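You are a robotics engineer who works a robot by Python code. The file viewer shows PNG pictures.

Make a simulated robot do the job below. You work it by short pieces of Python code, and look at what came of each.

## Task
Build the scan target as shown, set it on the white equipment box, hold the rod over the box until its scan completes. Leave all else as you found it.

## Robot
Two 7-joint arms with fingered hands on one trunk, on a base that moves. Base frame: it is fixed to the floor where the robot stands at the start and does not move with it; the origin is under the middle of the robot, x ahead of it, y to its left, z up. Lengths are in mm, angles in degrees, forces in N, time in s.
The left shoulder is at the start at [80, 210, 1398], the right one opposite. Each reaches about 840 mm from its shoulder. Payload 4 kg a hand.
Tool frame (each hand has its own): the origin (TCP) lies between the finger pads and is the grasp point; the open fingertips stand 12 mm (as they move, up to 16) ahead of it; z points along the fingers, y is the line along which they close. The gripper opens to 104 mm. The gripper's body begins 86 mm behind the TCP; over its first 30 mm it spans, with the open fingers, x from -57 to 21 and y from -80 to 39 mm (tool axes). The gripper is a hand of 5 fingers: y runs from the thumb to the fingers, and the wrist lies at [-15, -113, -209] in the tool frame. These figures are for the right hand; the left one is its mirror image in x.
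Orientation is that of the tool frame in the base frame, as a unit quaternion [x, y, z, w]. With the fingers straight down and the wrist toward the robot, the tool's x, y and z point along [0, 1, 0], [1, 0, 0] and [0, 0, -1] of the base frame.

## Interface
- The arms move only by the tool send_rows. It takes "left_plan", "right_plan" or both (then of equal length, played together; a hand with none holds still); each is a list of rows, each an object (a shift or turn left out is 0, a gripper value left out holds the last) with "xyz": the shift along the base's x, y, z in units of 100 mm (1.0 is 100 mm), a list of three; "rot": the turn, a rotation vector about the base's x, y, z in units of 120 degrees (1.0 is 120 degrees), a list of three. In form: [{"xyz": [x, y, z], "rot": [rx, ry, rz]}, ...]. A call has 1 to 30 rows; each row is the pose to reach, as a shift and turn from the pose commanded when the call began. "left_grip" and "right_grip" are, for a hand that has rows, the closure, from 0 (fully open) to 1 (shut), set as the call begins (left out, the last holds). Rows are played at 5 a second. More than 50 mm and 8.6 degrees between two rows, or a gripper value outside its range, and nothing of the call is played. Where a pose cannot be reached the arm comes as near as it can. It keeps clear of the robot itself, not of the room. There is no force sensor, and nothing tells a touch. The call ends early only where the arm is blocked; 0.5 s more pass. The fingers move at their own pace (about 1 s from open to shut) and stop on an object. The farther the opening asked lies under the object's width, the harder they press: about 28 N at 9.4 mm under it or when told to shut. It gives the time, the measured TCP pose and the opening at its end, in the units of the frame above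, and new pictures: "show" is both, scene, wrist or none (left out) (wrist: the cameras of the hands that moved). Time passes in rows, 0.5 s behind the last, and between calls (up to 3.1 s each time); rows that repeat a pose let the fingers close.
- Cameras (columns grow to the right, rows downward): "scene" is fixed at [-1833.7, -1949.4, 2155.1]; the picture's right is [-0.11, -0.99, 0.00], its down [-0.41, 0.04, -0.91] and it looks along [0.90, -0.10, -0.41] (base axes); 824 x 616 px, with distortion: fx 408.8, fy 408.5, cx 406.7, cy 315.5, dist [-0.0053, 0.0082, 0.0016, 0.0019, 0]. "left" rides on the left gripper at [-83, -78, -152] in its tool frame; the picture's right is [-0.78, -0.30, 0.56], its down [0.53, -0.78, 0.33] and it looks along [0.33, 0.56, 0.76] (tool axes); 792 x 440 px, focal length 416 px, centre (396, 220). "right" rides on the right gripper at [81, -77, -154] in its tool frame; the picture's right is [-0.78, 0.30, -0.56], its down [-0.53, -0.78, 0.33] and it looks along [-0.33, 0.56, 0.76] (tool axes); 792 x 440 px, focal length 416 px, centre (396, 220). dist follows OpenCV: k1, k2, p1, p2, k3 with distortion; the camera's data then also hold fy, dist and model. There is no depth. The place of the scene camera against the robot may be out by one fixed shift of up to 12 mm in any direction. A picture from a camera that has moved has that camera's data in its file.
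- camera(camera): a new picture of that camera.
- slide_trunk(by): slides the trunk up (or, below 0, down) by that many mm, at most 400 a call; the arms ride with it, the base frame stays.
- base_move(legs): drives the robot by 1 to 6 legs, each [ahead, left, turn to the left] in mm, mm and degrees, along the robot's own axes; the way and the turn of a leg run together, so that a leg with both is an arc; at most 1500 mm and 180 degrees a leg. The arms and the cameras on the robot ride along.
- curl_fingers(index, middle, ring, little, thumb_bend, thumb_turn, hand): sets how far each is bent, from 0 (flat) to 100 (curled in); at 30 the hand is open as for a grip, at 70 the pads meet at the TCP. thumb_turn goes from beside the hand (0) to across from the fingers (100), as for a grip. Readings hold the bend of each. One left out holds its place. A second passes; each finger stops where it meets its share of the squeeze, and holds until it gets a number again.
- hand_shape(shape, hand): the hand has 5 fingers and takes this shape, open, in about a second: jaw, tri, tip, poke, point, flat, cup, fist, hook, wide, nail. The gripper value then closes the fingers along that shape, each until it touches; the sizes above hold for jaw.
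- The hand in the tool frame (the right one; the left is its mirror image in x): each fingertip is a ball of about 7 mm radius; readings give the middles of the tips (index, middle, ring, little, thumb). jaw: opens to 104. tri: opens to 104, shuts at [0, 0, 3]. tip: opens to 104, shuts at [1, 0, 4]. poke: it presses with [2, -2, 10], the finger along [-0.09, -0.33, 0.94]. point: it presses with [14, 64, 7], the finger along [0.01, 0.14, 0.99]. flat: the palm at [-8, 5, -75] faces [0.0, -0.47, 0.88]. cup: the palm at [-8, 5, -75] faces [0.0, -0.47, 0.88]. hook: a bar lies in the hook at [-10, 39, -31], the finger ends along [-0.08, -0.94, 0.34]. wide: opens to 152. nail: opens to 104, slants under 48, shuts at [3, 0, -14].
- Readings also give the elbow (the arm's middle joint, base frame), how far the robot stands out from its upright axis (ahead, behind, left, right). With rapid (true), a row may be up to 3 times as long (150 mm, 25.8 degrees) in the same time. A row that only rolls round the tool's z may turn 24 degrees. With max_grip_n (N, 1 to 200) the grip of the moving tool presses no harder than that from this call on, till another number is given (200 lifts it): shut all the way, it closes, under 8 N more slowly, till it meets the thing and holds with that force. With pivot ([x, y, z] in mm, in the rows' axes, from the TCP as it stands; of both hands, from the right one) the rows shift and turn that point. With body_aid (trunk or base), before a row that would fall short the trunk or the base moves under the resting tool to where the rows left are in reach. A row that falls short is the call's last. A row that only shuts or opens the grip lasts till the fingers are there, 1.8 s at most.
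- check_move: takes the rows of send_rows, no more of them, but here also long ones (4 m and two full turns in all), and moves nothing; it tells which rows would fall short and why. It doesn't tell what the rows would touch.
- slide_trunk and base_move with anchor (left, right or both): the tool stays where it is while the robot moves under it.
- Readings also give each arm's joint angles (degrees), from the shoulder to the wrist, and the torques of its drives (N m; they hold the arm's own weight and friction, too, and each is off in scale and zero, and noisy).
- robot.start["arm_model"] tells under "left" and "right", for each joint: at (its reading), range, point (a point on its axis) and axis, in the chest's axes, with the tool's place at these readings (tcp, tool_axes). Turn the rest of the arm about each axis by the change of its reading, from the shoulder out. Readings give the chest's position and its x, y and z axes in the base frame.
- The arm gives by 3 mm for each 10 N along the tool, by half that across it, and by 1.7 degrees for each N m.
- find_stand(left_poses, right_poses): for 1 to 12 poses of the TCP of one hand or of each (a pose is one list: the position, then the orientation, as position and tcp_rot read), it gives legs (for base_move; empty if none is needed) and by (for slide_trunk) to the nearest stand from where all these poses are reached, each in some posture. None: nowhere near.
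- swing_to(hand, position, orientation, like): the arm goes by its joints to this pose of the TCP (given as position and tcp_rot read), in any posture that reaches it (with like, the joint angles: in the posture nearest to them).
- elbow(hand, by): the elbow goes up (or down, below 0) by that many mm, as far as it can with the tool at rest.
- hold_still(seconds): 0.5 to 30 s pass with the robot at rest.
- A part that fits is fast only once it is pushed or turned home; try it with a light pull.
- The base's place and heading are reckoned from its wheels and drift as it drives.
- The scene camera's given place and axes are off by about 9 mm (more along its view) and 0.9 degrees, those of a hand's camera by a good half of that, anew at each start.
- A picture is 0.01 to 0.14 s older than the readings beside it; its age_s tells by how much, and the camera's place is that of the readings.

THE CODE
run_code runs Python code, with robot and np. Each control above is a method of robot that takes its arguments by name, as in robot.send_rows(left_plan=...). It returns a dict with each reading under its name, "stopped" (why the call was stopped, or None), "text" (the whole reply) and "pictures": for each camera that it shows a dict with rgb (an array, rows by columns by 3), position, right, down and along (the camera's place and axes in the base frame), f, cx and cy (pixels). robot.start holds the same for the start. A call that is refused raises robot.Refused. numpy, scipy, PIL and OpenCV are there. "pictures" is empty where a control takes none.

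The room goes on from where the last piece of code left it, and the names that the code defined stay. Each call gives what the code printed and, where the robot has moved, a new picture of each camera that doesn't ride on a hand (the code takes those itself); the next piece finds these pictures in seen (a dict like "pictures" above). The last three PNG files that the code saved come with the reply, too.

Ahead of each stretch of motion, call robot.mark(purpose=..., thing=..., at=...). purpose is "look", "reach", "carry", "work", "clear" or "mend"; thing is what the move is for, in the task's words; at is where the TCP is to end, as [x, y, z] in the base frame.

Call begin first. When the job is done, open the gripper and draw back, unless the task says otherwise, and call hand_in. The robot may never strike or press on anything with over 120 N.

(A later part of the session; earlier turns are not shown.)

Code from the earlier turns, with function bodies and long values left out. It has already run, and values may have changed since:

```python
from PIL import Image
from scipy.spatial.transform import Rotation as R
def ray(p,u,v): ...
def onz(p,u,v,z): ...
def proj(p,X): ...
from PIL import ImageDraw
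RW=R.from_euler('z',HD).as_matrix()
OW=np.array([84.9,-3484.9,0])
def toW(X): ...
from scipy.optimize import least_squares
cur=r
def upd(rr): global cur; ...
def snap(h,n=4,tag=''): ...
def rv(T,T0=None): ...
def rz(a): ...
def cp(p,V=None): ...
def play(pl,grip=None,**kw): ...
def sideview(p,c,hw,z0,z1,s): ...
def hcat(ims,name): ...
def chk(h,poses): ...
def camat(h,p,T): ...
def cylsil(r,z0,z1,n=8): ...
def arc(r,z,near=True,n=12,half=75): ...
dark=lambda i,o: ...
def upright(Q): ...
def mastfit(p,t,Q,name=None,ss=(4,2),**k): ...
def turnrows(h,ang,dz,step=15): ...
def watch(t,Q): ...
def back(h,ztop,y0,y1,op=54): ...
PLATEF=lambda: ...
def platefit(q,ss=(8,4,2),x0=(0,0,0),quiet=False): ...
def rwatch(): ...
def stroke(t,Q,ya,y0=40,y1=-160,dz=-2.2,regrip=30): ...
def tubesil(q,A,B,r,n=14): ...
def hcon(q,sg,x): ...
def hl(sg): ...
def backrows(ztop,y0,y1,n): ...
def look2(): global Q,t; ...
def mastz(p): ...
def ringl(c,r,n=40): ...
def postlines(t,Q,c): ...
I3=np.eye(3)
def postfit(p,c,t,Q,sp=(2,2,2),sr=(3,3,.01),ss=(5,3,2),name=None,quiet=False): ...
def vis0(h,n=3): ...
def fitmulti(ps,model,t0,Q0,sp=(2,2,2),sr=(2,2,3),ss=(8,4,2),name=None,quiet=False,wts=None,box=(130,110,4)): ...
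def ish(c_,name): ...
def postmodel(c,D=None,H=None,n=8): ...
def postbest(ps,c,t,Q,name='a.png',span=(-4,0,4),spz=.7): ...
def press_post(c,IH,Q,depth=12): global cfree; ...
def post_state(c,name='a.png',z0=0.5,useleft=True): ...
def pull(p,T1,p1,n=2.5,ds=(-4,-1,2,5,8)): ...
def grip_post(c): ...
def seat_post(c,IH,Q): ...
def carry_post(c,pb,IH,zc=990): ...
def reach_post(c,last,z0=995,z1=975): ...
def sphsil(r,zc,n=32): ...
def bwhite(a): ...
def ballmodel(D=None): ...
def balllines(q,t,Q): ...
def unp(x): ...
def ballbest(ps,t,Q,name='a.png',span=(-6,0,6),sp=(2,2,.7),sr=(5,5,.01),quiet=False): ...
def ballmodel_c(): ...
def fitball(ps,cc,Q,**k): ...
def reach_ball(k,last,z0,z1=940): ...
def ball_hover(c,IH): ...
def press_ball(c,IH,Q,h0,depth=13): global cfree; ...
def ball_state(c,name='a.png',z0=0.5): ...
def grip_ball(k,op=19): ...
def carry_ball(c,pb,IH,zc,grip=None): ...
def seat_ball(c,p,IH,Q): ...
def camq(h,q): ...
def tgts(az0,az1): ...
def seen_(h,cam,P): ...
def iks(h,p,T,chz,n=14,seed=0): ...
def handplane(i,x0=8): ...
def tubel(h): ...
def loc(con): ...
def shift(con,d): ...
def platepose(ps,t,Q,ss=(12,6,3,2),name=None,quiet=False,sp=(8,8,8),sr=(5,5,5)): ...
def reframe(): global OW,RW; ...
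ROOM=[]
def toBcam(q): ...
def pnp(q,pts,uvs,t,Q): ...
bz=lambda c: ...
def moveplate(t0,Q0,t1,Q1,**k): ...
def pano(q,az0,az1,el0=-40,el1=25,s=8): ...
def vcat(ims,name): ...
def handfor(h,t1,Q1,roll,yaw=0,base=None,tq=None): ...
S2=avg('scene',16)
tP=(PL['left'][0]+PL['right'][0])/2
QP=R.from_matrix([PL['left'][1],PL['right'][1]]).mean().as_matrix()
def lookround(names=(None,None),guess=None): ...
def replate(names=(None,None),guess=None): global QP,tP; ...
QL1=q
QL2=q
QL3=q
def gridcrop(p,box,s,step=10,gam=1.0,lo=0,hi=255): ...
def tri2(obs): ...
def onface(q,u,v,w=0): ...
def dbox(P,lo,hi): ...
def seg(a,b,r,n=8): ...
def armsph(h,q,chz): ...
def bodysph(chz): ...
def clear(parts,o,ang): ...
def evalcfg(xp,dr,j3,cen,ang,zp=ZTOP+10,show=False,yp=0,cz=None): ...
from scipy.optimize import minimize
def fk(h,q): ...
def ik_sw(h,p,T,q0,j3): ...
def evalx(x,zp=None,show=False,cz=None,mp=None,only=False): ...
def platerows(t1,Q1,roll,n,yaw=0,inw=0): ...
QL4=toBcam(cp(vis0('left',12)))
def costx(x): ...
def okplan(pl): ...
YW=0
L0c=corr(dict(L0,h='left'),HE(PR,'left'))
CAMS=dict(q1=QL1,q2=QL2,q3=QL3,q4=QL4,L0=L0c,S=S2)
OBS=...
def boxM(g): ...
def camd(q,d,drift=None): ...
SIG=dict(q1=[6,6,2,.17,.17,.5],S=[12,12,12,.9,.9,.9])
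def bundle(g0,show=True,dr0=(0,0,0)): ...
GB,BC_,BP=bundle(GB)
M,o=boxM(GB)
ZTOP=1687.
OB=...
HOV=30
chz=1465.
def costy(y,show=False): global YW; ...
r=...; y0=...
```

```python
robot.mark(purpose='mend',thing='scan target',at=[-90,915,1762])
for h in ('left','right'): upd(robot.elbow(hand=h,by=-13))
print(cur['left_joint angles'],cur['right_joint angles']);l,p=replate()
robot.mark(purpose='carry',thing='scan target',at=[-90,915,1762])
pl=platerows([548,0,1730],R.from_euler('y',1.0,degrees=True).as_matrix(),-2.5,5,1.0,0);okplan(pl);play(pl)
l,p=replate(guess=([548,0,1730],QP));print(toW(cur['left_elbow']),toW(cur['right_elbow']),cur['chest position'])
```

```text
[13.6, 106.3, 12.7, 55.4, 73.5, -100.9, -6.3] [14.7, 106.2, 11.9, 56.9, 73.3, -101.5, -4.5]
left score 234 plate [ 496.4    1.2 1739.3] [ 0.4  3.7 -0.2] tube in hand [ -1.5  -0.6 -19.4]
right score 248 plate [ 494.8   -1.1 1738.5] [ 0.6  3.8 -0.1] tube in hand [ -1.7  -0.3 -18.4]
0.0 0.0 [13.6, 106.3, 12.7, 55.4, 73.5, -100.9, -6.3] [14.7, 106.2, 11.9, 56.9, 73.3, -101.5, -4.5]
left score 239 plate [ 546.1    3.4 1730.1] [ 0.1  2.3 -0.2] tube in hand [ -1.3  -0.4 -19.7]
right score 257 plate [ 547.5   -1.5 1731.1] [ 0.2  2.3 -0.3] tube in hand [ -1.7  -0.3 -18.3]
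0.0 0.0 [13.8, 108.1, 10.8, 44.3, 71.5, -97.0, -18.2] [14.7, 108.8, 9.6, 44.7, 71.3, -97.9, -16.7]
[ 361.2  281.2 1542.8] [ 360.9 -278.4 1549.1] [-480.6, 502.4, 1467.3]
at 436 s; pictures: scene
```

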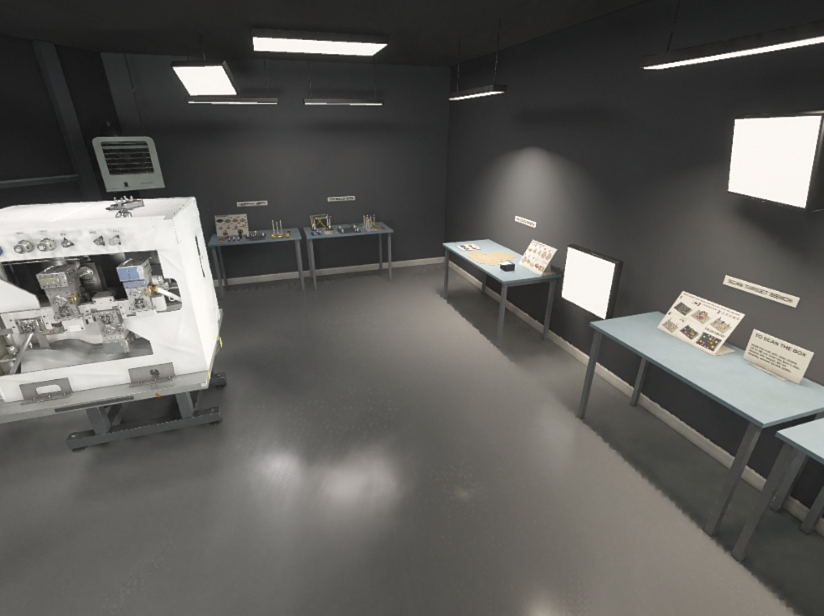

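```python
YW=0
for j in (10,0):
    for ang in (28,31,34):
        for zp in (1697,1730): evalx([547,0,0,0,0,j,j,ang],zp=zp,show=True)
```

```text
[547, 0, 0, 0, 0, 10, 10, 28] margin 15 cen [179. 214.] o [-304.  -43.] [('lfore/box', 24), ('lhand/box', 30), ('rhand/lip', 32), ('rhand/box', 33), ('rfore/k1', 39), ('relbow/box', 40), ('lwrist/box', 40), ('lelbow/box', 41)] {'left': [13, 100, 10, 52, 73, -96, -20], 'right': [14, 102, 10, 51, 71, -97, -19]}
[547, 0, 0, 0, 0, 10, 10, 28] margin 8 cen [179. 214.] o [-304.  -43.] [('lfore/box', 36), ('relbow/box', 45), ('lelbow/box', 48), ('rfore/k1', 56), ('rhand/lip', 58), ('lhand/box', 63), ('rhand/box', 66), ('lwrist/box', 71)] {'left': [14, 107, 10, 43, 72, -95, -21], 'right': [14, 109, 10, 43, 71, -96, -20]}
[547, 0, 0, 0, 0, 10, 10, 31] margin 15 cen [183. 215.] o [-286.  -67.] [('rfore/k1', 25), ('lhand/box', 30), ('lfore/box', 32), ('rhand/box', 33), ('rhand/lip', 36), ('relbow/box', 40), ('lwrist/box', 41), ('rwrist/lip', 41)] {'left': [13, 100, 10, 52, 73, -96, -20], 'right': [14, 102, 10, 51, 71, -97, -19]}
[547, 0, 0, 0, 0, 10, 10, 31] margin 8 cen [183. 215.] o [-286.  -67.] [('rfore/k1', 39), ('lfore/box', 43), ('relbow/box', 46), ('lelbow/box', 51), ('relbow/k1', 54), ('relbow/k1b', 60), ('rhand/lip', 60), ('lhand/box', 63)] {'left': [14, 107, 10, 43, 72, -95, -21], 'right': [14, 109, 10, 43, 71, -96, -20]}
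[547, 0, 0, 0, 0, 10, 10, 34] margin 15 cen [187. 215.] o [-267.  -91.] [('rfore/k1', 15), ('lhand/box', 30), ('rhand/box', 33), ('rwrist/lip', 38), ('rhand/lip', 40), ('lfore/box', 40), ('relbow/box', 40), ('lwrist/box', 41)] {'left': [13, 100, 10, 52, 73, -96, -20], 'right': [14, 102, 10, 51, 71, -97, -19]}
[547, 0, 0, 0, 0, 10, 10, 34] margin 8 cen [187. 215.] o [-267.  -91.] [('rfore/k1', 25), ('relbow/k1', 36), ('relbow/box', 46), ('relbow/k1b', 48), ('lfore/box', 50), ('rupper/k1', 51), ('lelbow/box', 54), ('lhand/box', 63)] {'left': [14, 107, 10, 43, 72, -95, -21], 'right': [14, 109, 10, 43, 71, -96, -20]}
[547, 0, 0, 0, 0, 0, 0, 28] margin 16 cen [179. 214.] o [-304.  -43.] [('lhand/box', 30), ('lfore/box', 30), ('rhand/lip', 32), ('rhand/box', 33), ('lwrist/box', 41), ('rwrist/lip', 45), ('rfore/k1', 50), ('lelbow/box', 60)] {'left': [19, 100, 0, 52, 84, -91, -19], 'right': [19, 101, 0, 51, 82, -92, -18]}
[547, 0, 0, 0, 0, 0, 0, 28] margin 9 cen [179. 214.] o [-304.  -43.] [('lfore/box', 42), ('rhand/lip', 58), ('lhand/box', 63), ('lelbow/box', 65), ('rfore/k1', 65), ('rhand/box', 66), ('relbow/box', 70), ('lwrist/box', 71)] {'left': [19, 107, 0, 43, 84, -90, -20], 'right': [19, 108, 0, 43, 82, -92, -19]}
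[547, 0, 0, 0, 0, 0, 0, 31] margin 16 cen [183. 215.] o [-286.  -67.] [('lhand/box', 30), ('rhand/box', 33), ('rhand/lip', 36), ('rfore/k1', 38), ('lfore/box', 39), ('lwrist/box', 41), ('rwrist/lip', 41), ('rwrist/box', 62)] {'left': [19, 100, 0, 52, 84, -91, -19], 'right': [19, 101, 0, 51, 82, -92, -18]}
[547, 0, 0, 0, 0, 0, 0, 31] margin 9 cen [183. 215.] o [-286.  -67.] [('lfore/box', 49), ('rfore/k1', 50), ('relbow/k1', 57), ('rhand/lip', 60), ('lhand/box', 63), ('rhand/box', 66), ('lelbow/box', 68), ('rwrist/lip', 69)] {'left': [19, 107, 0, 43, 84, -90, -20], 'right': [19, 108, 0, 43, 82, -92, -19]}
[547, 0, 0, 0, 0, 0, 0, 34] margin 16 cen [187. 215.] o [-267.  -91.] [('lhand/box', 30), ('rfore/k1', 30), ('rhand/box', 33), ('rwrist/lip', 38), ('rhand/lip', 40), ('lwrist/box', 41), ('lfore/box', 47), ('relbow/k1', 51)] {'left': [19, 100, 0, 52, 84, -91, -19], 'right': [19, 101, 0, 51, 82, -92, -18]}
[547, 0, 0, 0, 0, 0, 0, 34] margin 9 cen [187. 215.] o [-267.  -91.] [('rfore/k1', 39), ('relbow/k1', 41), ('lfore/box', 57), ('lhand/box', 63), ('rhand/lip', 63), ('rupper/k1', 64), ('relbow/k1b', 65), ('rhand/box', 66)] {'left': [19, 107, 0, 43, 84, -90, -20], 'right': [19, 108, 0, 43, 82, -92, -19]}
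at 436 s; pictures: none, as the robot has not moved
```

```python
M,o=boxM(GB)
print('base in box frame',(np.array([*cur['robot x, y, heading'][:2],0])-o)@M, cur['robot x, y, heading'][2]+80.5)
print(tP, rv(QP), chz, OW, RW)
im=Image.fromarray(robot.camera(camera='scene')['pictures']['scene']['rgb']).resize((1648,1232),Image.LANCZOS);im.save('a.png')
```

```text
base in box frame [-406.2 -969.     0. ] 141.2
[ 546.8    0.9 1730.6] [-126.3 -125.8    2.4] 1465.0 [-482.1  493.4    0. ] [[ 0.5 -0.9  0. ]
 [ 0.9  0.5  0. ]
 [ 0.   0.   1. ]]
at 436 s; pictures: a.png
```

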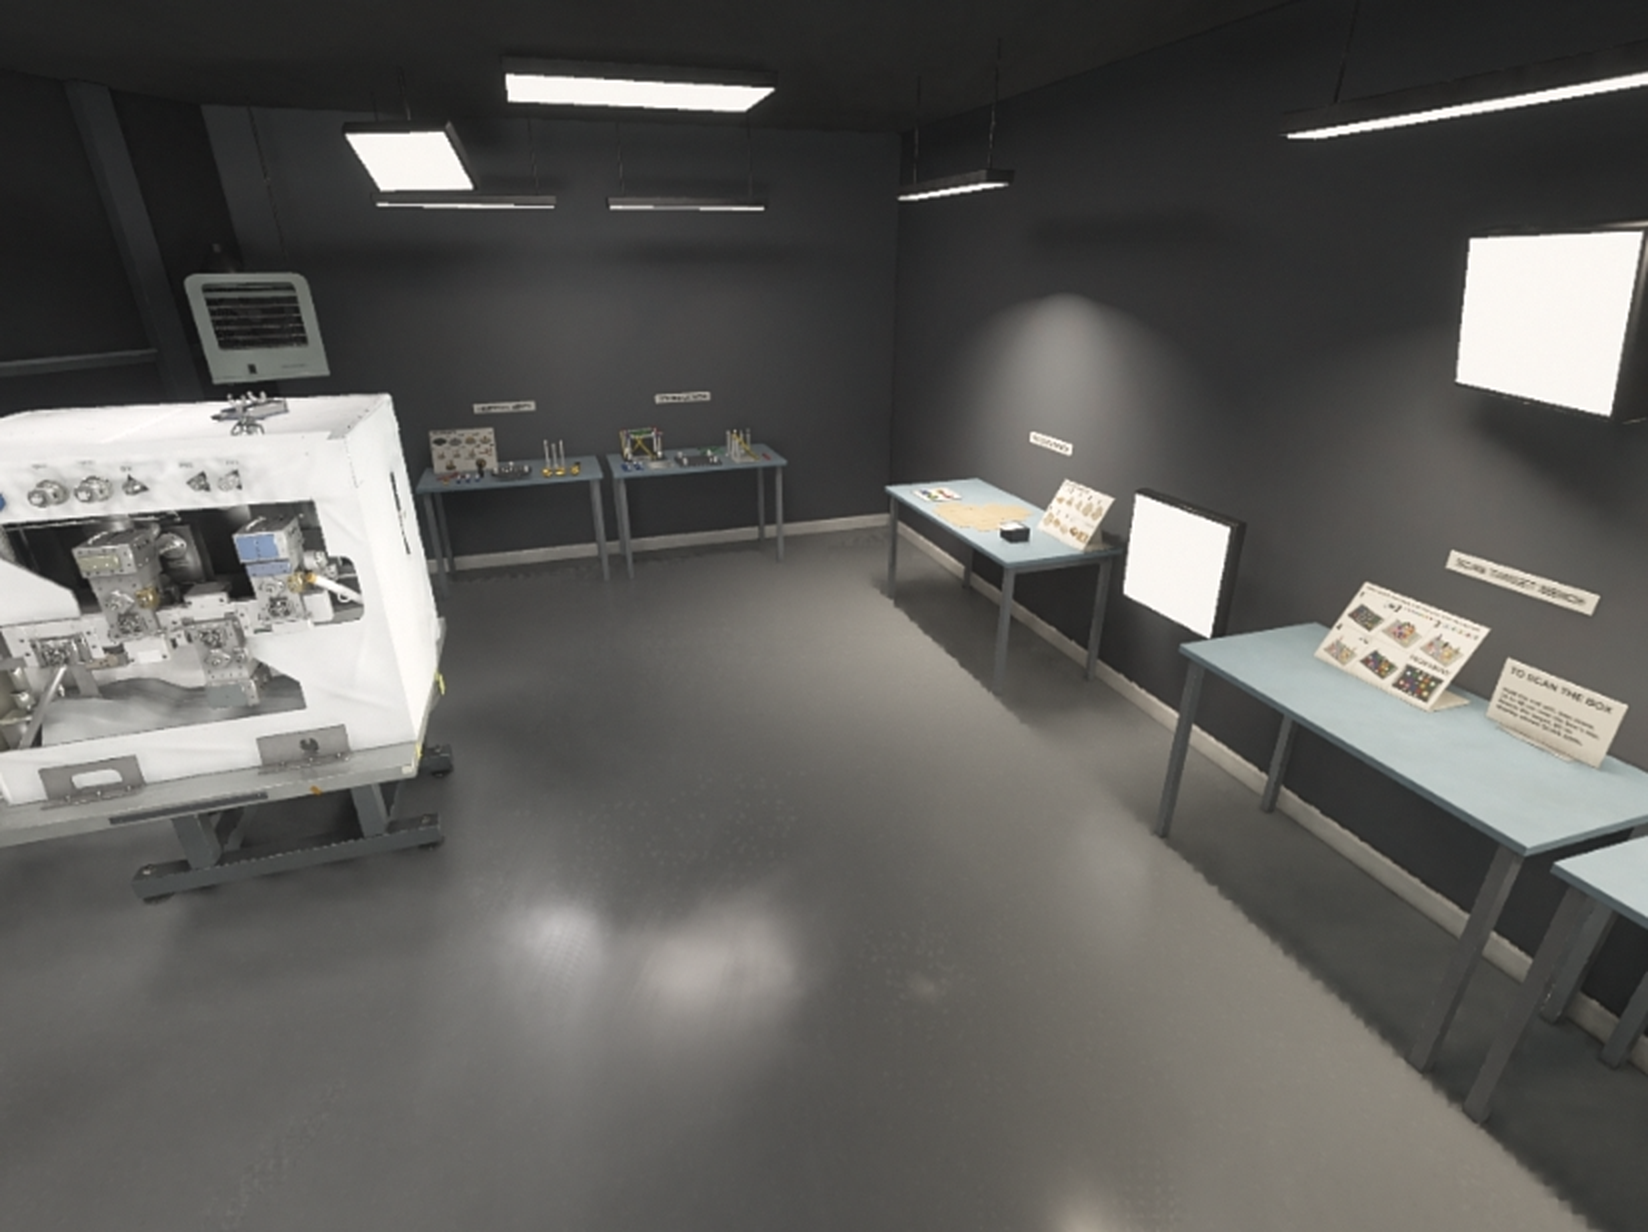

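```python
print(BP)
print(len(ROOM))
l=snap('left',4);p=snap('right',4)
g=lambda q:Image.fromarray(np.clip(255*(q['rgb']/255.)**0.7,0,255).astype(np.uint8))
im=Image.new('RGB',(1584,1320))
for i,q in enumerate([QL1,QL2,QL3,QL4,l,p]): im.paste(g(q),((i%2)*792,(i//2)*440))
im.save('a.png')
for q in [QL1,QL2,QL3,QL4]: print(q['position'],q['along'])
```

```text
{'sLT': array([   3.4,   43.8, 1649.5]), 'sLB1': array([  3.6,  43.5, 692.4]), 'sLB2': array([  4.8, 266.2, 691.8]), 'sLB3': array([  3.9, 562. , 696.3]), 'sLB4': array([  3.8, 878. , 693.2]), 'BLb': array([  2.3, 897.4, 657.7]), 'BLt': array([  -1.5,  899.2, 1685.8]), 'palBL': array([-122.2, 1102.2,  658.8]), 'open': array([ 233.4,    0.2, 1521.1]), 'dot': array([ 209.7,   -0.1, 1529.2]), 'cor': array([  11.6,   -1.3, 1683.8]), 'ktip': array([ 275.6,  -61.9, 1587. ]), 'blue': array([ 267.9,  -10. , 1588.1]), 'k2hole': array([ 401.8,  -36.8, 1593.9]), 'k2tip': array([ 411.1,  -84.6, 1597.6]), 'k3tip': array([ 510.4,  -84. , 1597.4]), 'brR': array([349.7,  -9.8, 770.9]), 'brL': array([110.6, -20.1, 771.4]), 'bolt1': array([165.5, -34.1, 673.8]), 'bolt2': array([242.8, -33.8, 674.2]), 'scr': array([ 21. ,  -0.3, 822. ]), 'FRb': array([1140.5,    1. ,  661.6]), 'FRt': array([1143.4,   -1.2, 1690. ]), 'BRt': array([1141.4,  898.4, 1687.9]), 'foot': array([ 84.3, 312.2,   2.2]), 'palFR': array([1148.8, -137.4,  656.5]), 'lipA': array([  67.3,   -0. , 1707.5]), 'lipC': array([1109.6,   -1.8, 1714.4]), 'FLb': array([  4.1,  -0.7, 659.2]), 'opL': array([ 31.5,   2.3, 839.7])}
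34
[-828.5  873.7 1503.9] [ 0.9  0.3 -0.2]
[-544.3 1003.2 1504.2] [ 0.9 -0.3 -0.2]
[-545.2  997.4 1833.1] [ 1.  -0.3 -0.1]
[-532.7  991.5 1835. ] [ 1.  -0.1 -0.1]
at 436 s; pictures: a.png
```

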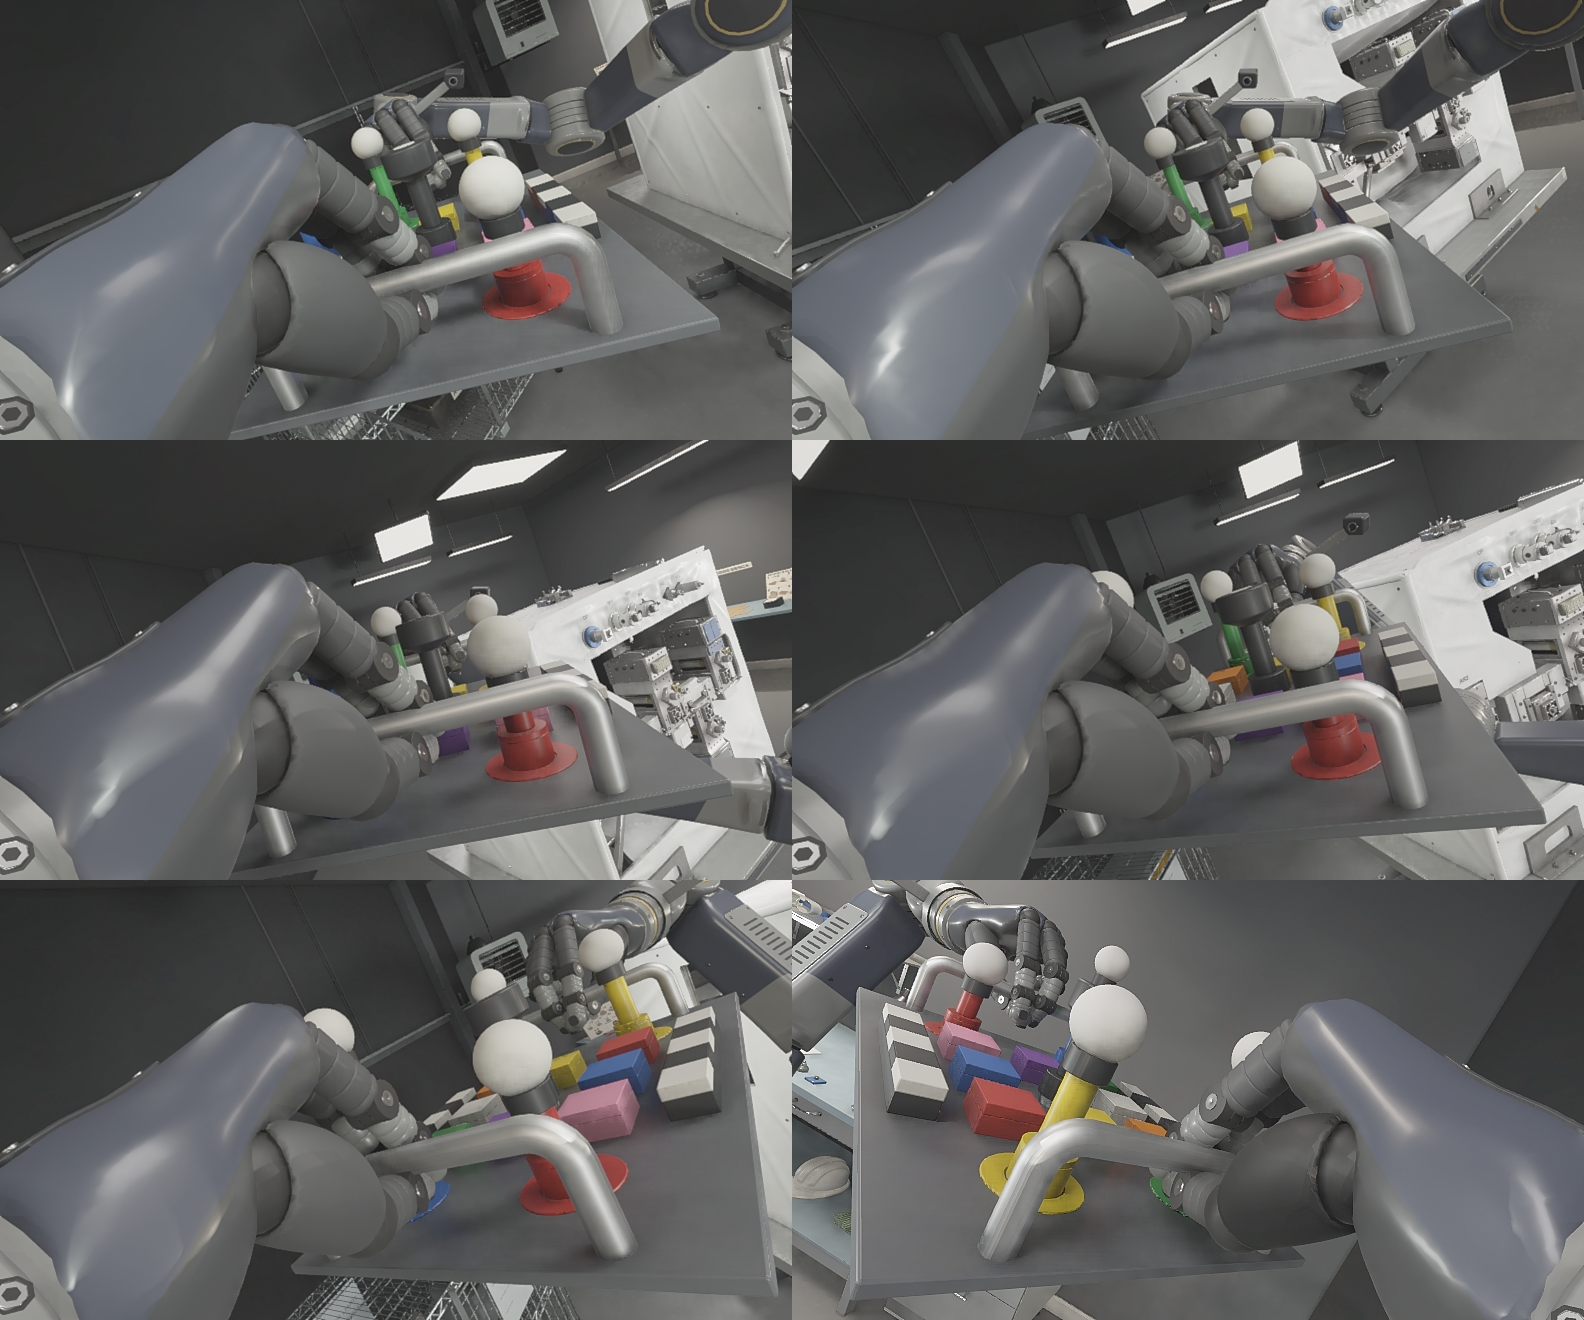

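```python
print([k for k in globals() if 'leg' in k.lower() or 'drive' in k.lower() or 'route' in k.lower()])
def se2(p,leg,s=1):
    x,y,a=p;th=np.radians(leg[2]*s);v=np.array(leg[:2])*s
    V=np.eye(2) if abs(th)<1e-9 else np.array([[np.sin(th),-(1-np.cos(th))],[1-np.cos(th),np.sin(th)]])/th
    d=rz(a)[:2,:2]@V@v;return np.array([x+d[0],y+d[1],a+leg[2]*s])
def legto(p,q):
    th=np.radians(q[2]-p[2]);V=np.eye(2) if abs(th)<1e-9 else np.array([[np.sin(th),-(1-np.cos(th))],[1-np.cos(th),np.sin(th)]])/th
    v=np.linalg.solve(V,rz(p[2])[:2,:2].T@(np.array(q[:2])-np.array(p[:2])));return [float(v[0]),float(v[1]),float(q[2]-p[2])]
def inbox(g=None):
    g=GB if g is None else g;M,o=boxM(g);x,y,a=cur['robot x, y, heading'];return np.r_[((np.array([x,y,0])-o)@M)[:2],a+90-g[2]]
def partsnow():
    parts={}
    for h in ('left','right'): parts.update({h[0]+k:v for k,v in armsph(h,np.array(cur[h+'_joint angles']),chz).items()})
    parts.update(bodysph(chz))
    parts['plate']=[(*(tP+QP@[x,y,-10]),0) for x in np.linspace(-105,105,15) for y in np.linspace(-150,150,21)]
    return parts
OB['cart']=([-1500,-430,0],[-760,700,1100])
parts=partsnow()
def showroute(ps,parts,n=10):
    for p,q in zip(ps[:-1],ps[1:]):
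        lg=legto(p,q);print('leg',np.round(lg,1))
        for s in np.linspace(0,1,n+1)[1:]:
            r=se2(p,lg,s);c=clear(parts,r[:2],r[2]);print('  ',r.round(),[(k,round(v)) for k,v in sorted(c.items(),key=lambda a:a[1])[:5]])
p0=inbox();print(p0)
showroute([p0,(-500,-560,60),(-520,-80,29.5),(-295,-55,29.5)],parts,8)
```

```text
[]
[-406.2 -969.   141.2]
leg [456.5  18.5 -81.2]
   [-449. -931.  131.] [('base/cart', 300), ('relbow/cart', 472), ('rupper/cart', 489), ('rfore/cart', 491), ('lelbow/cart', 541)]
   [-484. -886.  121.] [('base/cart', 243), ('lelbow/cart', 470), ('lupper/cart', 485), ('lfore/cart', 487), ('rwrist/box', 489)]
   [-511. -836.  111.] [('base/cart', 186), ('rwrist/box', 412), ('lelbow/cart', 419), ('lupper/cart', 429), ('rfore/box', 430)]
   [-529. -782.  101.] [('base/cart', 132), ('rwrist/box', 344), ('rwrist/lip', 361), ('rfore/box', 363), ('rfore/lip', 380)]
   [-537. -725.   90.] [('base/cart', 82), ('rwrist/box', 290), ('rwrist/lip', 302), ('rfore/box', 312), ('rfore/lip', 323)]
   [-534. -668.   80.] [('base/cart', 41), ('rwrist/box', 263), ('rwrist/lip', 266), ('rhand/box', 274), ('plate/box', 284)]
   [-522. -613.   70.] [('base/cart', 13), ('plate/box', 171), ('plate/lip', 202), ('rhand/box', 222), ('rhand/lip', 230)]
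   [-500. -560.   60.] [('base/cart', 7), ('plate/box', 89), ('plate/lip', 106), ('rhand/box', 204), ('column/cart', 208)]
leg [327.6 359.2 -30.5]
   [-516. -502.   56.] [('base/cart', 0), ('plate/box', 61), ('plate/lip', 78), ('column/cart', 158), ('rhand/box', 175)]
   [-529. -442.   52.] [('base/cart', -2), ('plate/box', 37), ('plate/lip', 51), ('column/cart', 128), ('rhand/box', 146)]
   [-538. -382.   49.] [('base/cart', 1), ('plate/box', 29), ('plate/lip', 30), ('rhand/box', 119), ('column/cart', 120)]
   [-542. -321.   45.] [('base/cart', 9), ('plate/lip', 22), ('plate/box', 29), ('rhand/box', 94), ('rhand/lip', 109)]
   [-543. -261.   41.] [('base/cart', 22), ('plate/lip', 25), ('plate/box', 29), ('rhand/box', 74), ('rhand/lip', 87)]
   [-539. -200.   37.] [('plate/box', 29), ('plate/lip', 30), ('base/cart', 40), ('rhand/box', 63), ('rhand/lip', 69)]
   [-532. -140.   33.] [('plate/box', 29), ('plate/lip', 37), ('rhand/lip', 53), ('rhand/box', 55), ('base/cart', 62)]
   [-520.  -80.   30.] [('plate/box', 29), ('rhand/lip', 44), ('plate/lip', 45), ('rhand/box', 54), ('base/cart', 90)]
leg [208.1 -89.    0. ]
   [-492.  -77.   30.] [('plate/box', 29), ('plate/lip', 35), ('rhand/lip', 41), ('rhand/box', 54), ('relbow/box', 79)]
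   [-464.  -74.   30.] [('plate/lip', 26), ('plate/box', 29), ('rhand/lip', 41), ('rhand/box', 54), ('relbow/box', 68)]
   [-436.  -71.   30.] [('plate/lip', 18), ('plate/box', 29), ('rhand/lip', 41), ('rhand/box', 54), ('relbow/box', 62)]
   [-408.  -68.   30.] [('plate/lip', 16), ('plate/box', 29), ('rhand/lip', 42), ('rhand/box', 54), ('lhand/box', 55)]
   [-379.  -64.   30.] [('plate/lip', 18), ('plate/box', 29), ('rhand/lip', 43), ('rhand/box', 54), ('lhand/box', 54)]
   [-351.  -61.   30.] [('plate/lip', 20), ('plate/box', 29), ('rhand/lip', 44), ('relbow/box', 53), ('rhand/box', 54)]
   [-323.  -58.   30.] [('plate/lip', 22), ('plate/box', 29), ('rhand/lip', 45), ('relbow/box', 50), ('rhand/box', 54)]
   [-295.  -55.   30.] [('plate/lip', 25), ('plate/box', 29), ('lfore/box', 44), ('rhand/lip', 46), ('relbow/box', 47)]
at 436 s; pictures: none, as the robot has not moved
```

```python
cartp=[(-929+186*s,-423+1114*s) for s in np.linspace(0,1,40)]
OB.pop('cart')
def routeclear(ps,parts,n=16):
    best={}
    for p,q in zip(ps[:-1],ps[1:]):
        lg=legto(p,q)
        for s in np.linspace(0,1,n+1):
            r=se2(p,lg,s);c=clear(parts,r[:2],r[2]);c['base/cart']=min(np.linalg.norm(np.array(cartp)-r[:2],axis=1))-300
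            for k,v in c.items(): best[k]=min(best.get(k,1e9),v)
    return [(k,round(v)) for k,v in sorted(best.items(),key=lambda a:a[1])[:7]],round(best['base/cart'])
for mid in [(-500,-560,60),(-480,-520,70),(-500,-500,65),(-470,-450,75),(-480,-400,70)]:
    for end in [(-500,-70,29.5),(-470,-60,29.5)]:
        print(mid,end,routeclear([p0,mid,end],parts))
for end in [(-500,-70,29.5),(-470,-60,29.5)]: print(end,routeclear([p0,end],parts,30),legto(p0,end))
```

```text
(-500, -560, 60) (-500, -70, 29.5) ([('plate/lip', 18), ('plate/box', 29), ('rhand/lip', 42), ('rhand/box', 54), ('base/cart', 60), ('relbow/box', 76), ('rwrist/lip', 84)], 60)
(-500, -560, 60) (-470, -60, 29.5) ([('plate/lip', 14), ('plate/box', 29), ('rhand/lip', 40), ('rhand/box', 54), ('relbow/box', 56), ('rwrist/lip', 78), ('base/cart', 81)], 81)
(-480, -520, 70) (-500, -70, 29.5) ([('plate/box', 29), ('rhand/lip', 42), ('plate/lip', 45), ('rhand/box', 54), ('base/cart', 59), ('relbow/box', 76), ('rwrist/lip', 84)], 59)
(-480, -520, 70) (-470, -60, 29.5) ([('plate/box', 29), ('plate/lip', 39), ('rhand/lip', 42), ('rhand/box', 54), ('relbow/box', 56), ('rwrist/lip', 78), ('base/cart', 78)], 78)
(-500, -500, 65) (-500, -70, 29.5) ([('plate/box', 29), ('rhand/lip', 42), ('plate/lip', 45), ('rhand/box', 54), ('base/cart', 58), ('relbow/box', 76), ('rwrist/lip', 84)], 58)
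(-500, -500, 65) (-470, -60, 29.5) ([('plate/box', 29), ('plate/lip', 39), ('rhand/lip', 41), ('rhand/box', 54), ('relbow/box', 56), ('base/cart', 77), ('rwrist/lip', 78)], 77)
(-470, -450, 75) (-500, -70, 29.5) ([('plate/box', 29), ('rhand/lip', 42), ('plate/lip', 45), ('rhand/box', 54), ('base/cart', 59), ('rwrist/lip', 74), ('relbow/box', 76)], 59)
(-470, -450, 75) (-470, -60, 29.5) ([('plate/box', 29), ('plate/lip', 39), ('rhand/lip', 44), ('rhand/box', 54), ('relbow/box', 56), ('rwrist/lip', 68), ('rfore/lip', 78)], 80)
(-480, -400, 70) (-500, -70, 29.5) ([('plate/box', 29), ('rhand/lip', 42), ('plate/lip', 45), ('rhand/box', 54), ('base/cart', 61), ('rwrist/lip', 71), ('relbow/box', 76)], 61)
(-480, -400, 70) (-470, -60, 29.5) ([('plate/box', 29), ('plate/lip', 39), ('rhand/lip', 44), ('rhand/box', 54), ('relbow/box', 56), ('rwrist/lip', 67), ('rfore/lip', 73)], 81)
(-500, -70, 29.5) ([('base/cart', -65), ('plate/box', 29), ('rhand/lip', 42), ('plate/lip', 45), ('rhand/box', 54), ('rwrist/lip', 74), ('relbow/box', 76)], -65) [1046.395132706045, 196.08860508586386, -111.68864362289455]
(-470, -60, 29.5) ([('base/cart', -50), ('plate/box', 29), ('plate/lip', 39), ('rhand/lip', 44), ('rhand/box', 54), ('relbow/box', 56), ('rwrist/lip', 67)], -50) [1061.0025433176863, 161.8264799947124, -111.68864362289455]
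at 436 s; pictures: none, as the robot has not moved
```

```python
mid=(-455,-470,70.)
print(routeclear([p0,mid,(-450,-65,29.5)],parts))
M,o=boxM(GB)
robot.mark(purpose='carry',thing='scan target',at=[round(float(v),1) for v in (o+M@np.array([181+69,214-121,1725]))])
lg=legto(inbox(),mid);print(lg)
rr=upd(robot.base_move(legs=[lg]));print(rr['text'].split('\n')[0]);reframe();print(inbox())
l,p=replate(('a.png','b.png'))
print(tP,rv(QP,I3))
QL5=toBcam(cp(l));QR5=toBcam(cp(p))
```

```text
([('plate/lip', 27), ('plate/box', 29), ('rhand/lip', 41), ('rhand/box', 54), ('relbow/box', 57), ('lhand/box', 71), ('rwrist/lip', 80)], 102)
[527.0022765311642, -92.98177370891553, -71.18864362289455]
clock: 440.3
[-459.2 -461.3   69.9]
left score 222 plate [ 547.1   -1.1 1729.8] [ 0.3  2.9 -0.1] tube in hand [ -1.2  -0.3 -20.5]
right score 268 plate [ 548.5   -4.6 1729.2] [ 0.3  2.9 -0.1] tube in hand [ -2.1  -0.3 -19.2]
0.0 0.0 [13.8, 108.1, 10.8, 44.3, 71.4, -96.9, -18.2] [14.6, 108.5, 9.7, 45.0, 71.3, -97.6, -16.8]
[ 547.8   -2.9 1729.5] [ 0.3  2.9 -0.1]
at 440 s; pictures: scene, a.png, b.png
```

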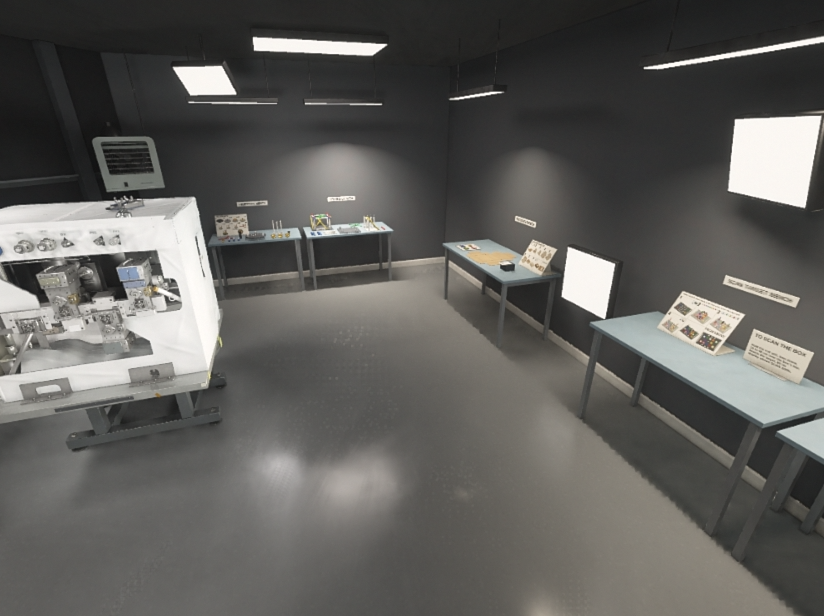

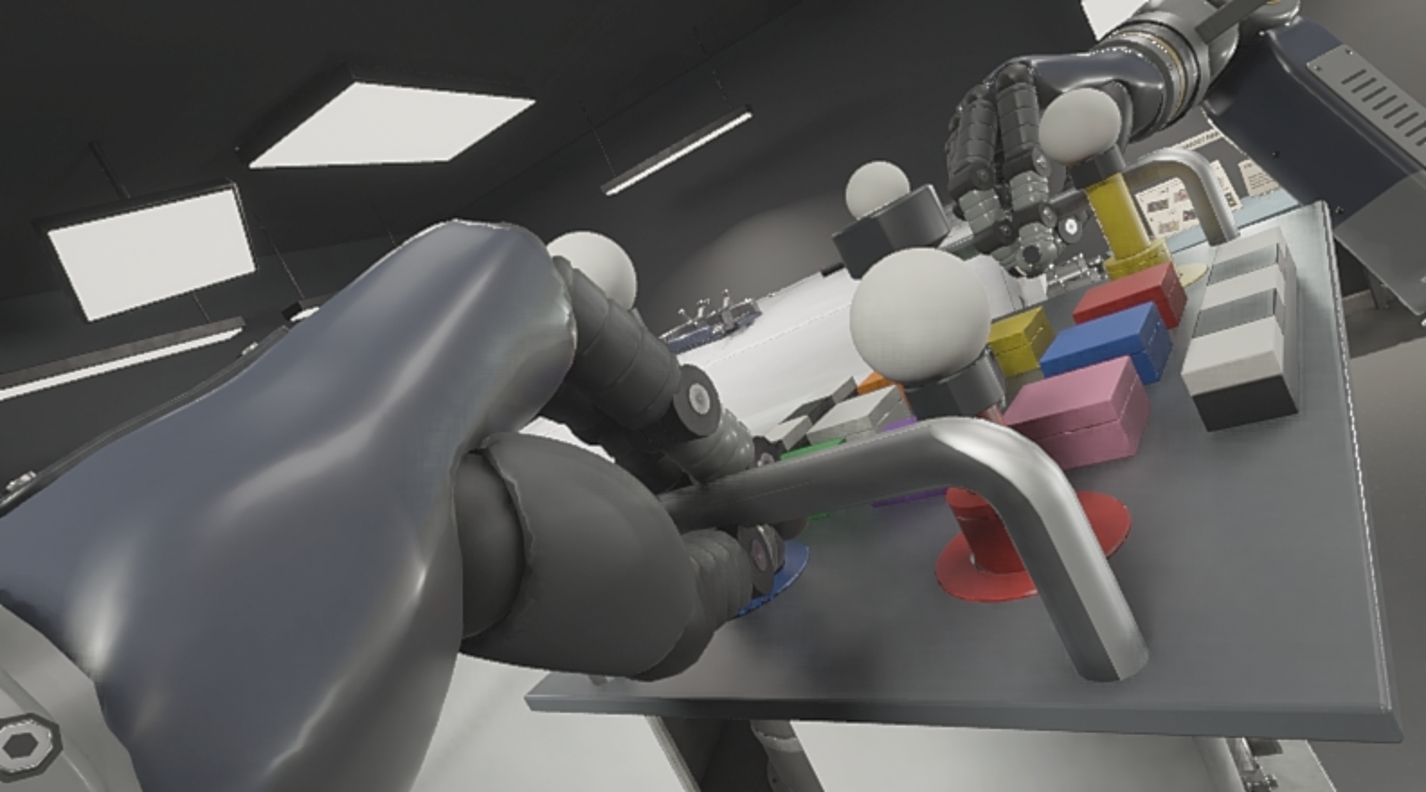

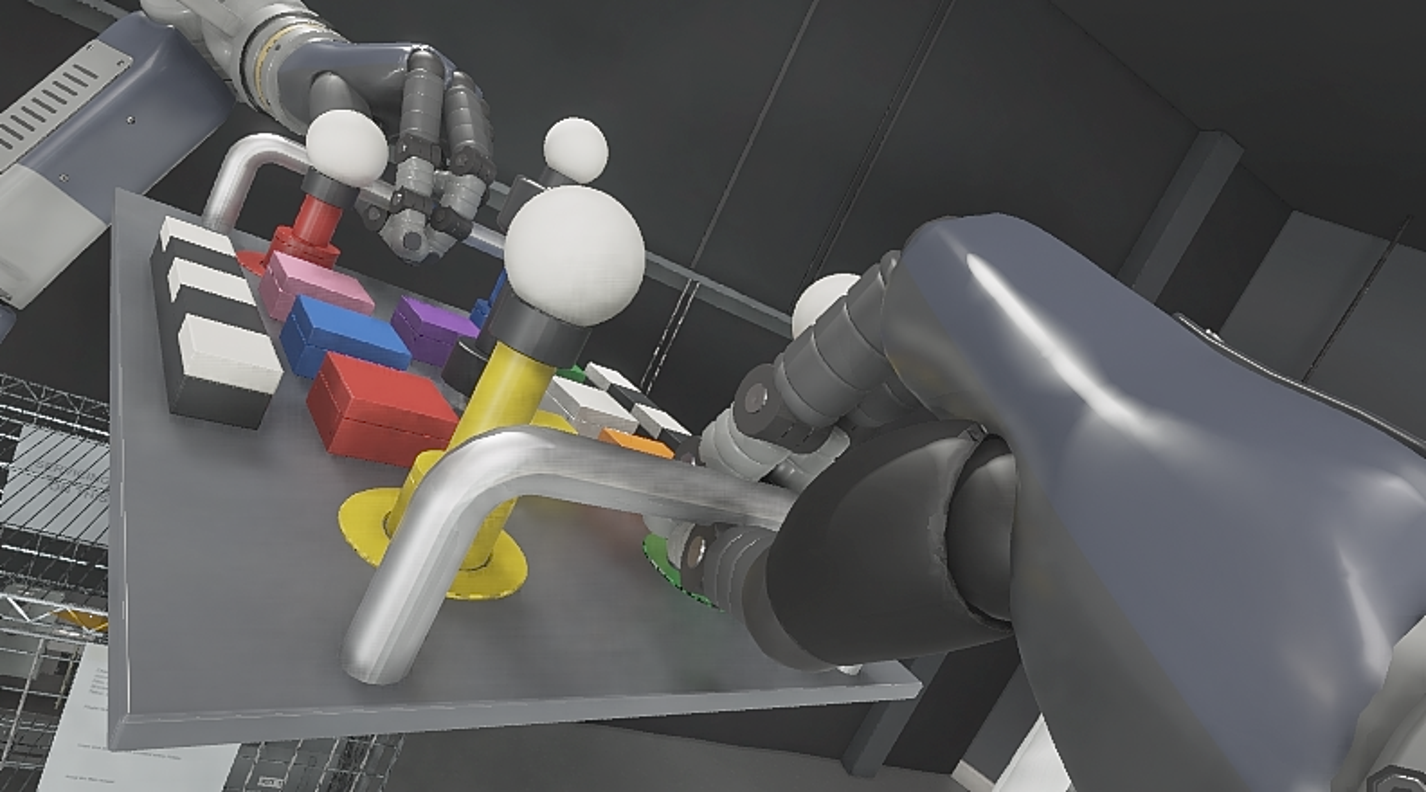

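```python
def boxover(q,g=None,S=2.0,gam=0.9,extra=None):
    g=GB if g is None else g;M,o=boxM(g)
    im=Image.fromarray(np.clip(255*(q['rgb']/255.)**gam,0,255).astype(np.uint8)).resize((int(792*S),int(440*S)),Image.BICUBIC);d=ImageDraw.Draw(im)
    def pl(A,B,c,n=80):
        for s in np.linspace(0,1,n):
            X=o+M@(np.array(A,float)*(1-s)+np.array(B,float)*s)
            if (X-q['position'])@q['along']>30:
                u=(np.ravel(proj(q,X))+.5)*S-.5;d.ellipse([u[0]-1,u[1]-1,u[0]+1,u[1]+1],fill=c)
    L,D,Z=1142,898,ZTOP
    for A,B in [((0,0,Z),(L,0,Z)),((0,0,Z),(0,D,Z)),((0,D,Z),(L,D,Z)),((L,0,Z),(L,D,Z)),((0,0,Z),(0,0,659)),((0,D,Z),(0,D,659)),((0,0,659),(0,D,659)),((0,0,659),(L,0,659))]: pl(A,B,(255,0,0))
    pl((35,0,1710),(1110,0,1710),(255,0,255))
    for A,B in [((-124,-141,659),(-124,1102,659)),((-124,-141,659),(1149,-141,659))]: pl(A,B,(0,255,0))
    for k,v in BP.items():
        X=o+M@v
        if (X-q['position'])@q['along']>30:
            u=(np.ravel(proj(q,X))+.5)*S-.5;d.ellipse([u[0]-3,u[1]-3,u[0]+3,u[1]+3],outline=(0,160,255));d.text((u[0]+4,u[1]),k,fill=(0,160,255))
    for A,B in (extra or []): pl(A,B,(255,255,0))
    return im
boxover(QL5,gam=1.3).save('a.png');boxover(QR5).save('b.png')
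M,o=boxM(GB);print((QL5['position']-o)@M,(QR5['position']-o)@M)
```

```text
[-542.6   28.4 1819.5] [ -81.7 -148.7 1817.8]
at 440 s; pictures: a.png, b.png
```

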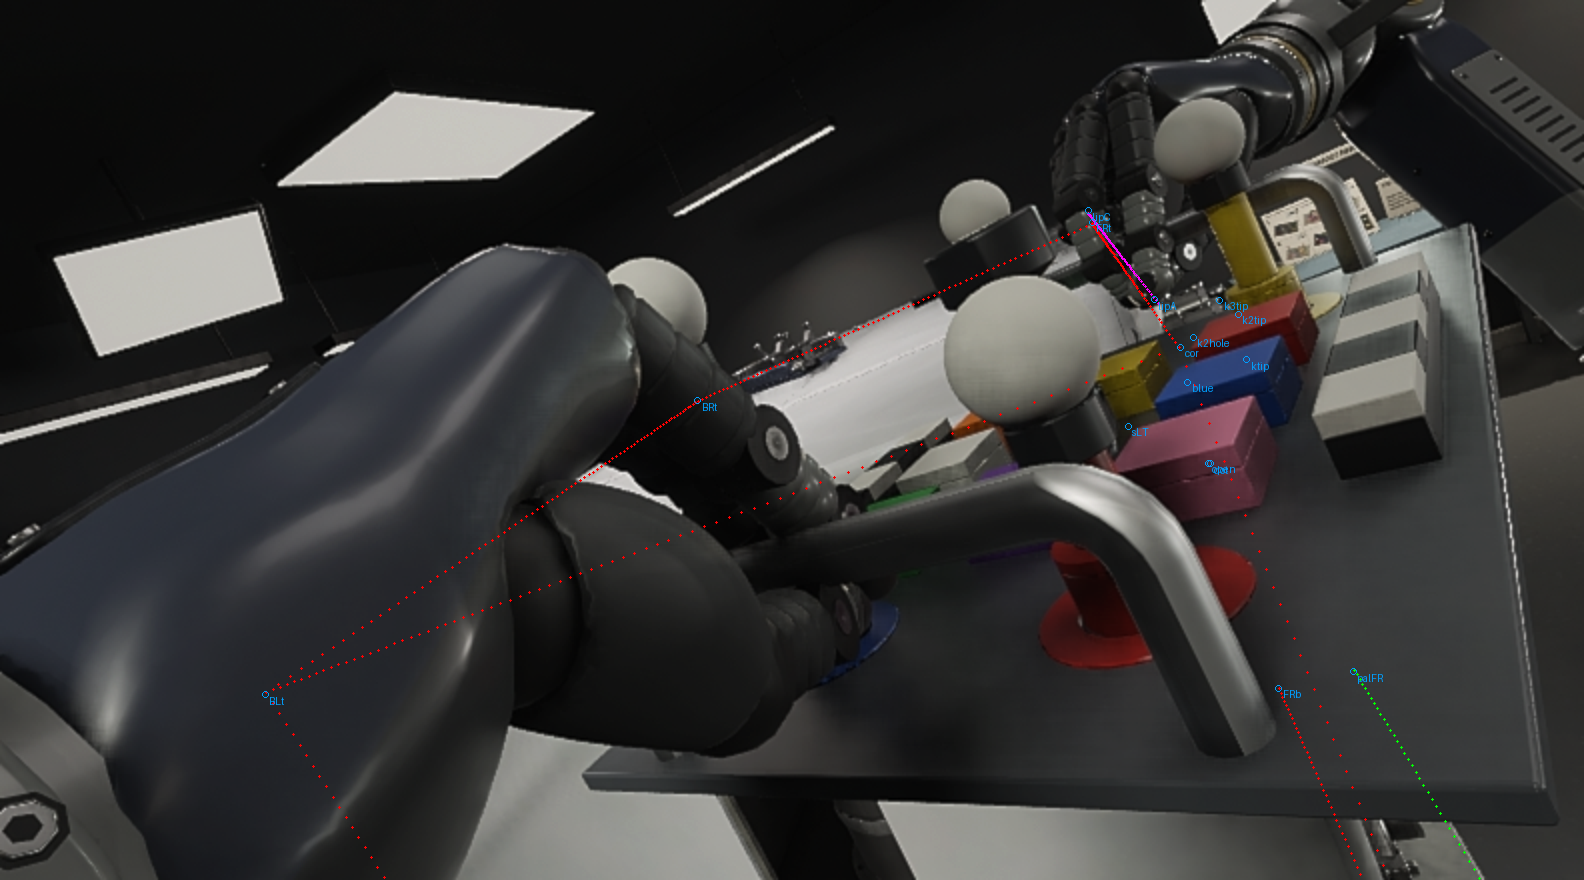

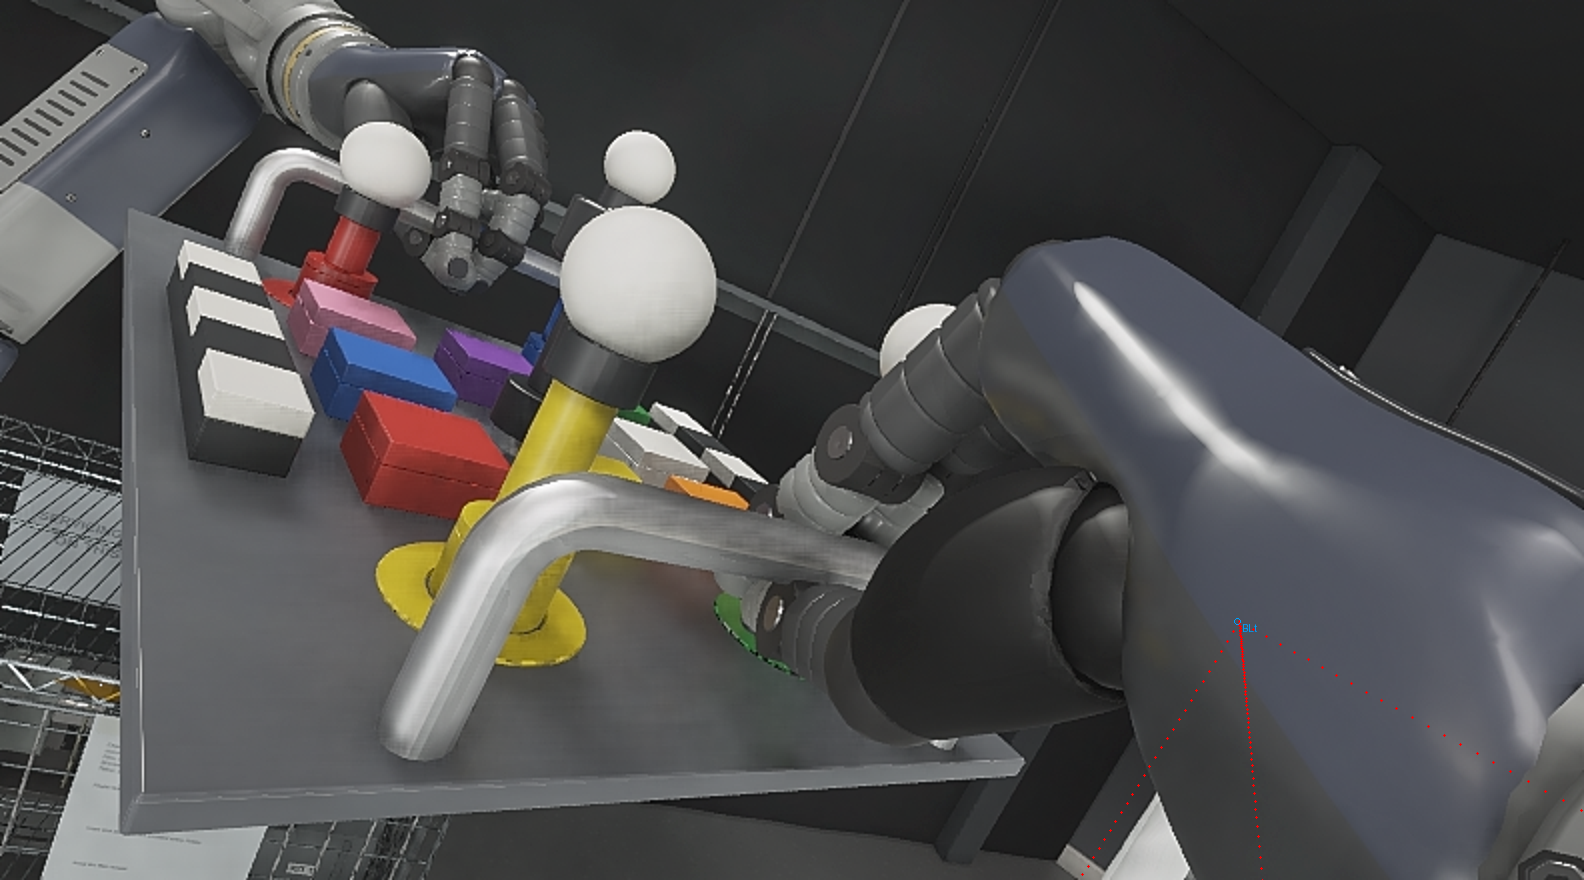

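```python
q=toBcam(cp(vis0('left',16)))
def zoom(q,x0,y0,x1,y1,S,gam=1.0,lo=0,hi=255):
    a=np.clip((q['rgb'][y0:y1,x0:x1].astype(float)-lo)/(hi-lo),0,1)**gam*255
    return Image.fromarray(a.astype(np.uint8)).resize((int((x1-x0)*S),int((y1-y0)*S)),Image.BICUBIC)
zoom(q,280,100,640,280,4.5,1.5,40,240).save('a.png')
zoom(q,500,110,640,200,10,1.0,40,240).save('b.png')
zoom(q,640,380,792,440,9,1.0,20,240).save('c.png')
```

```text
at 440 s; pictures: a.png, b.png, c.png
```

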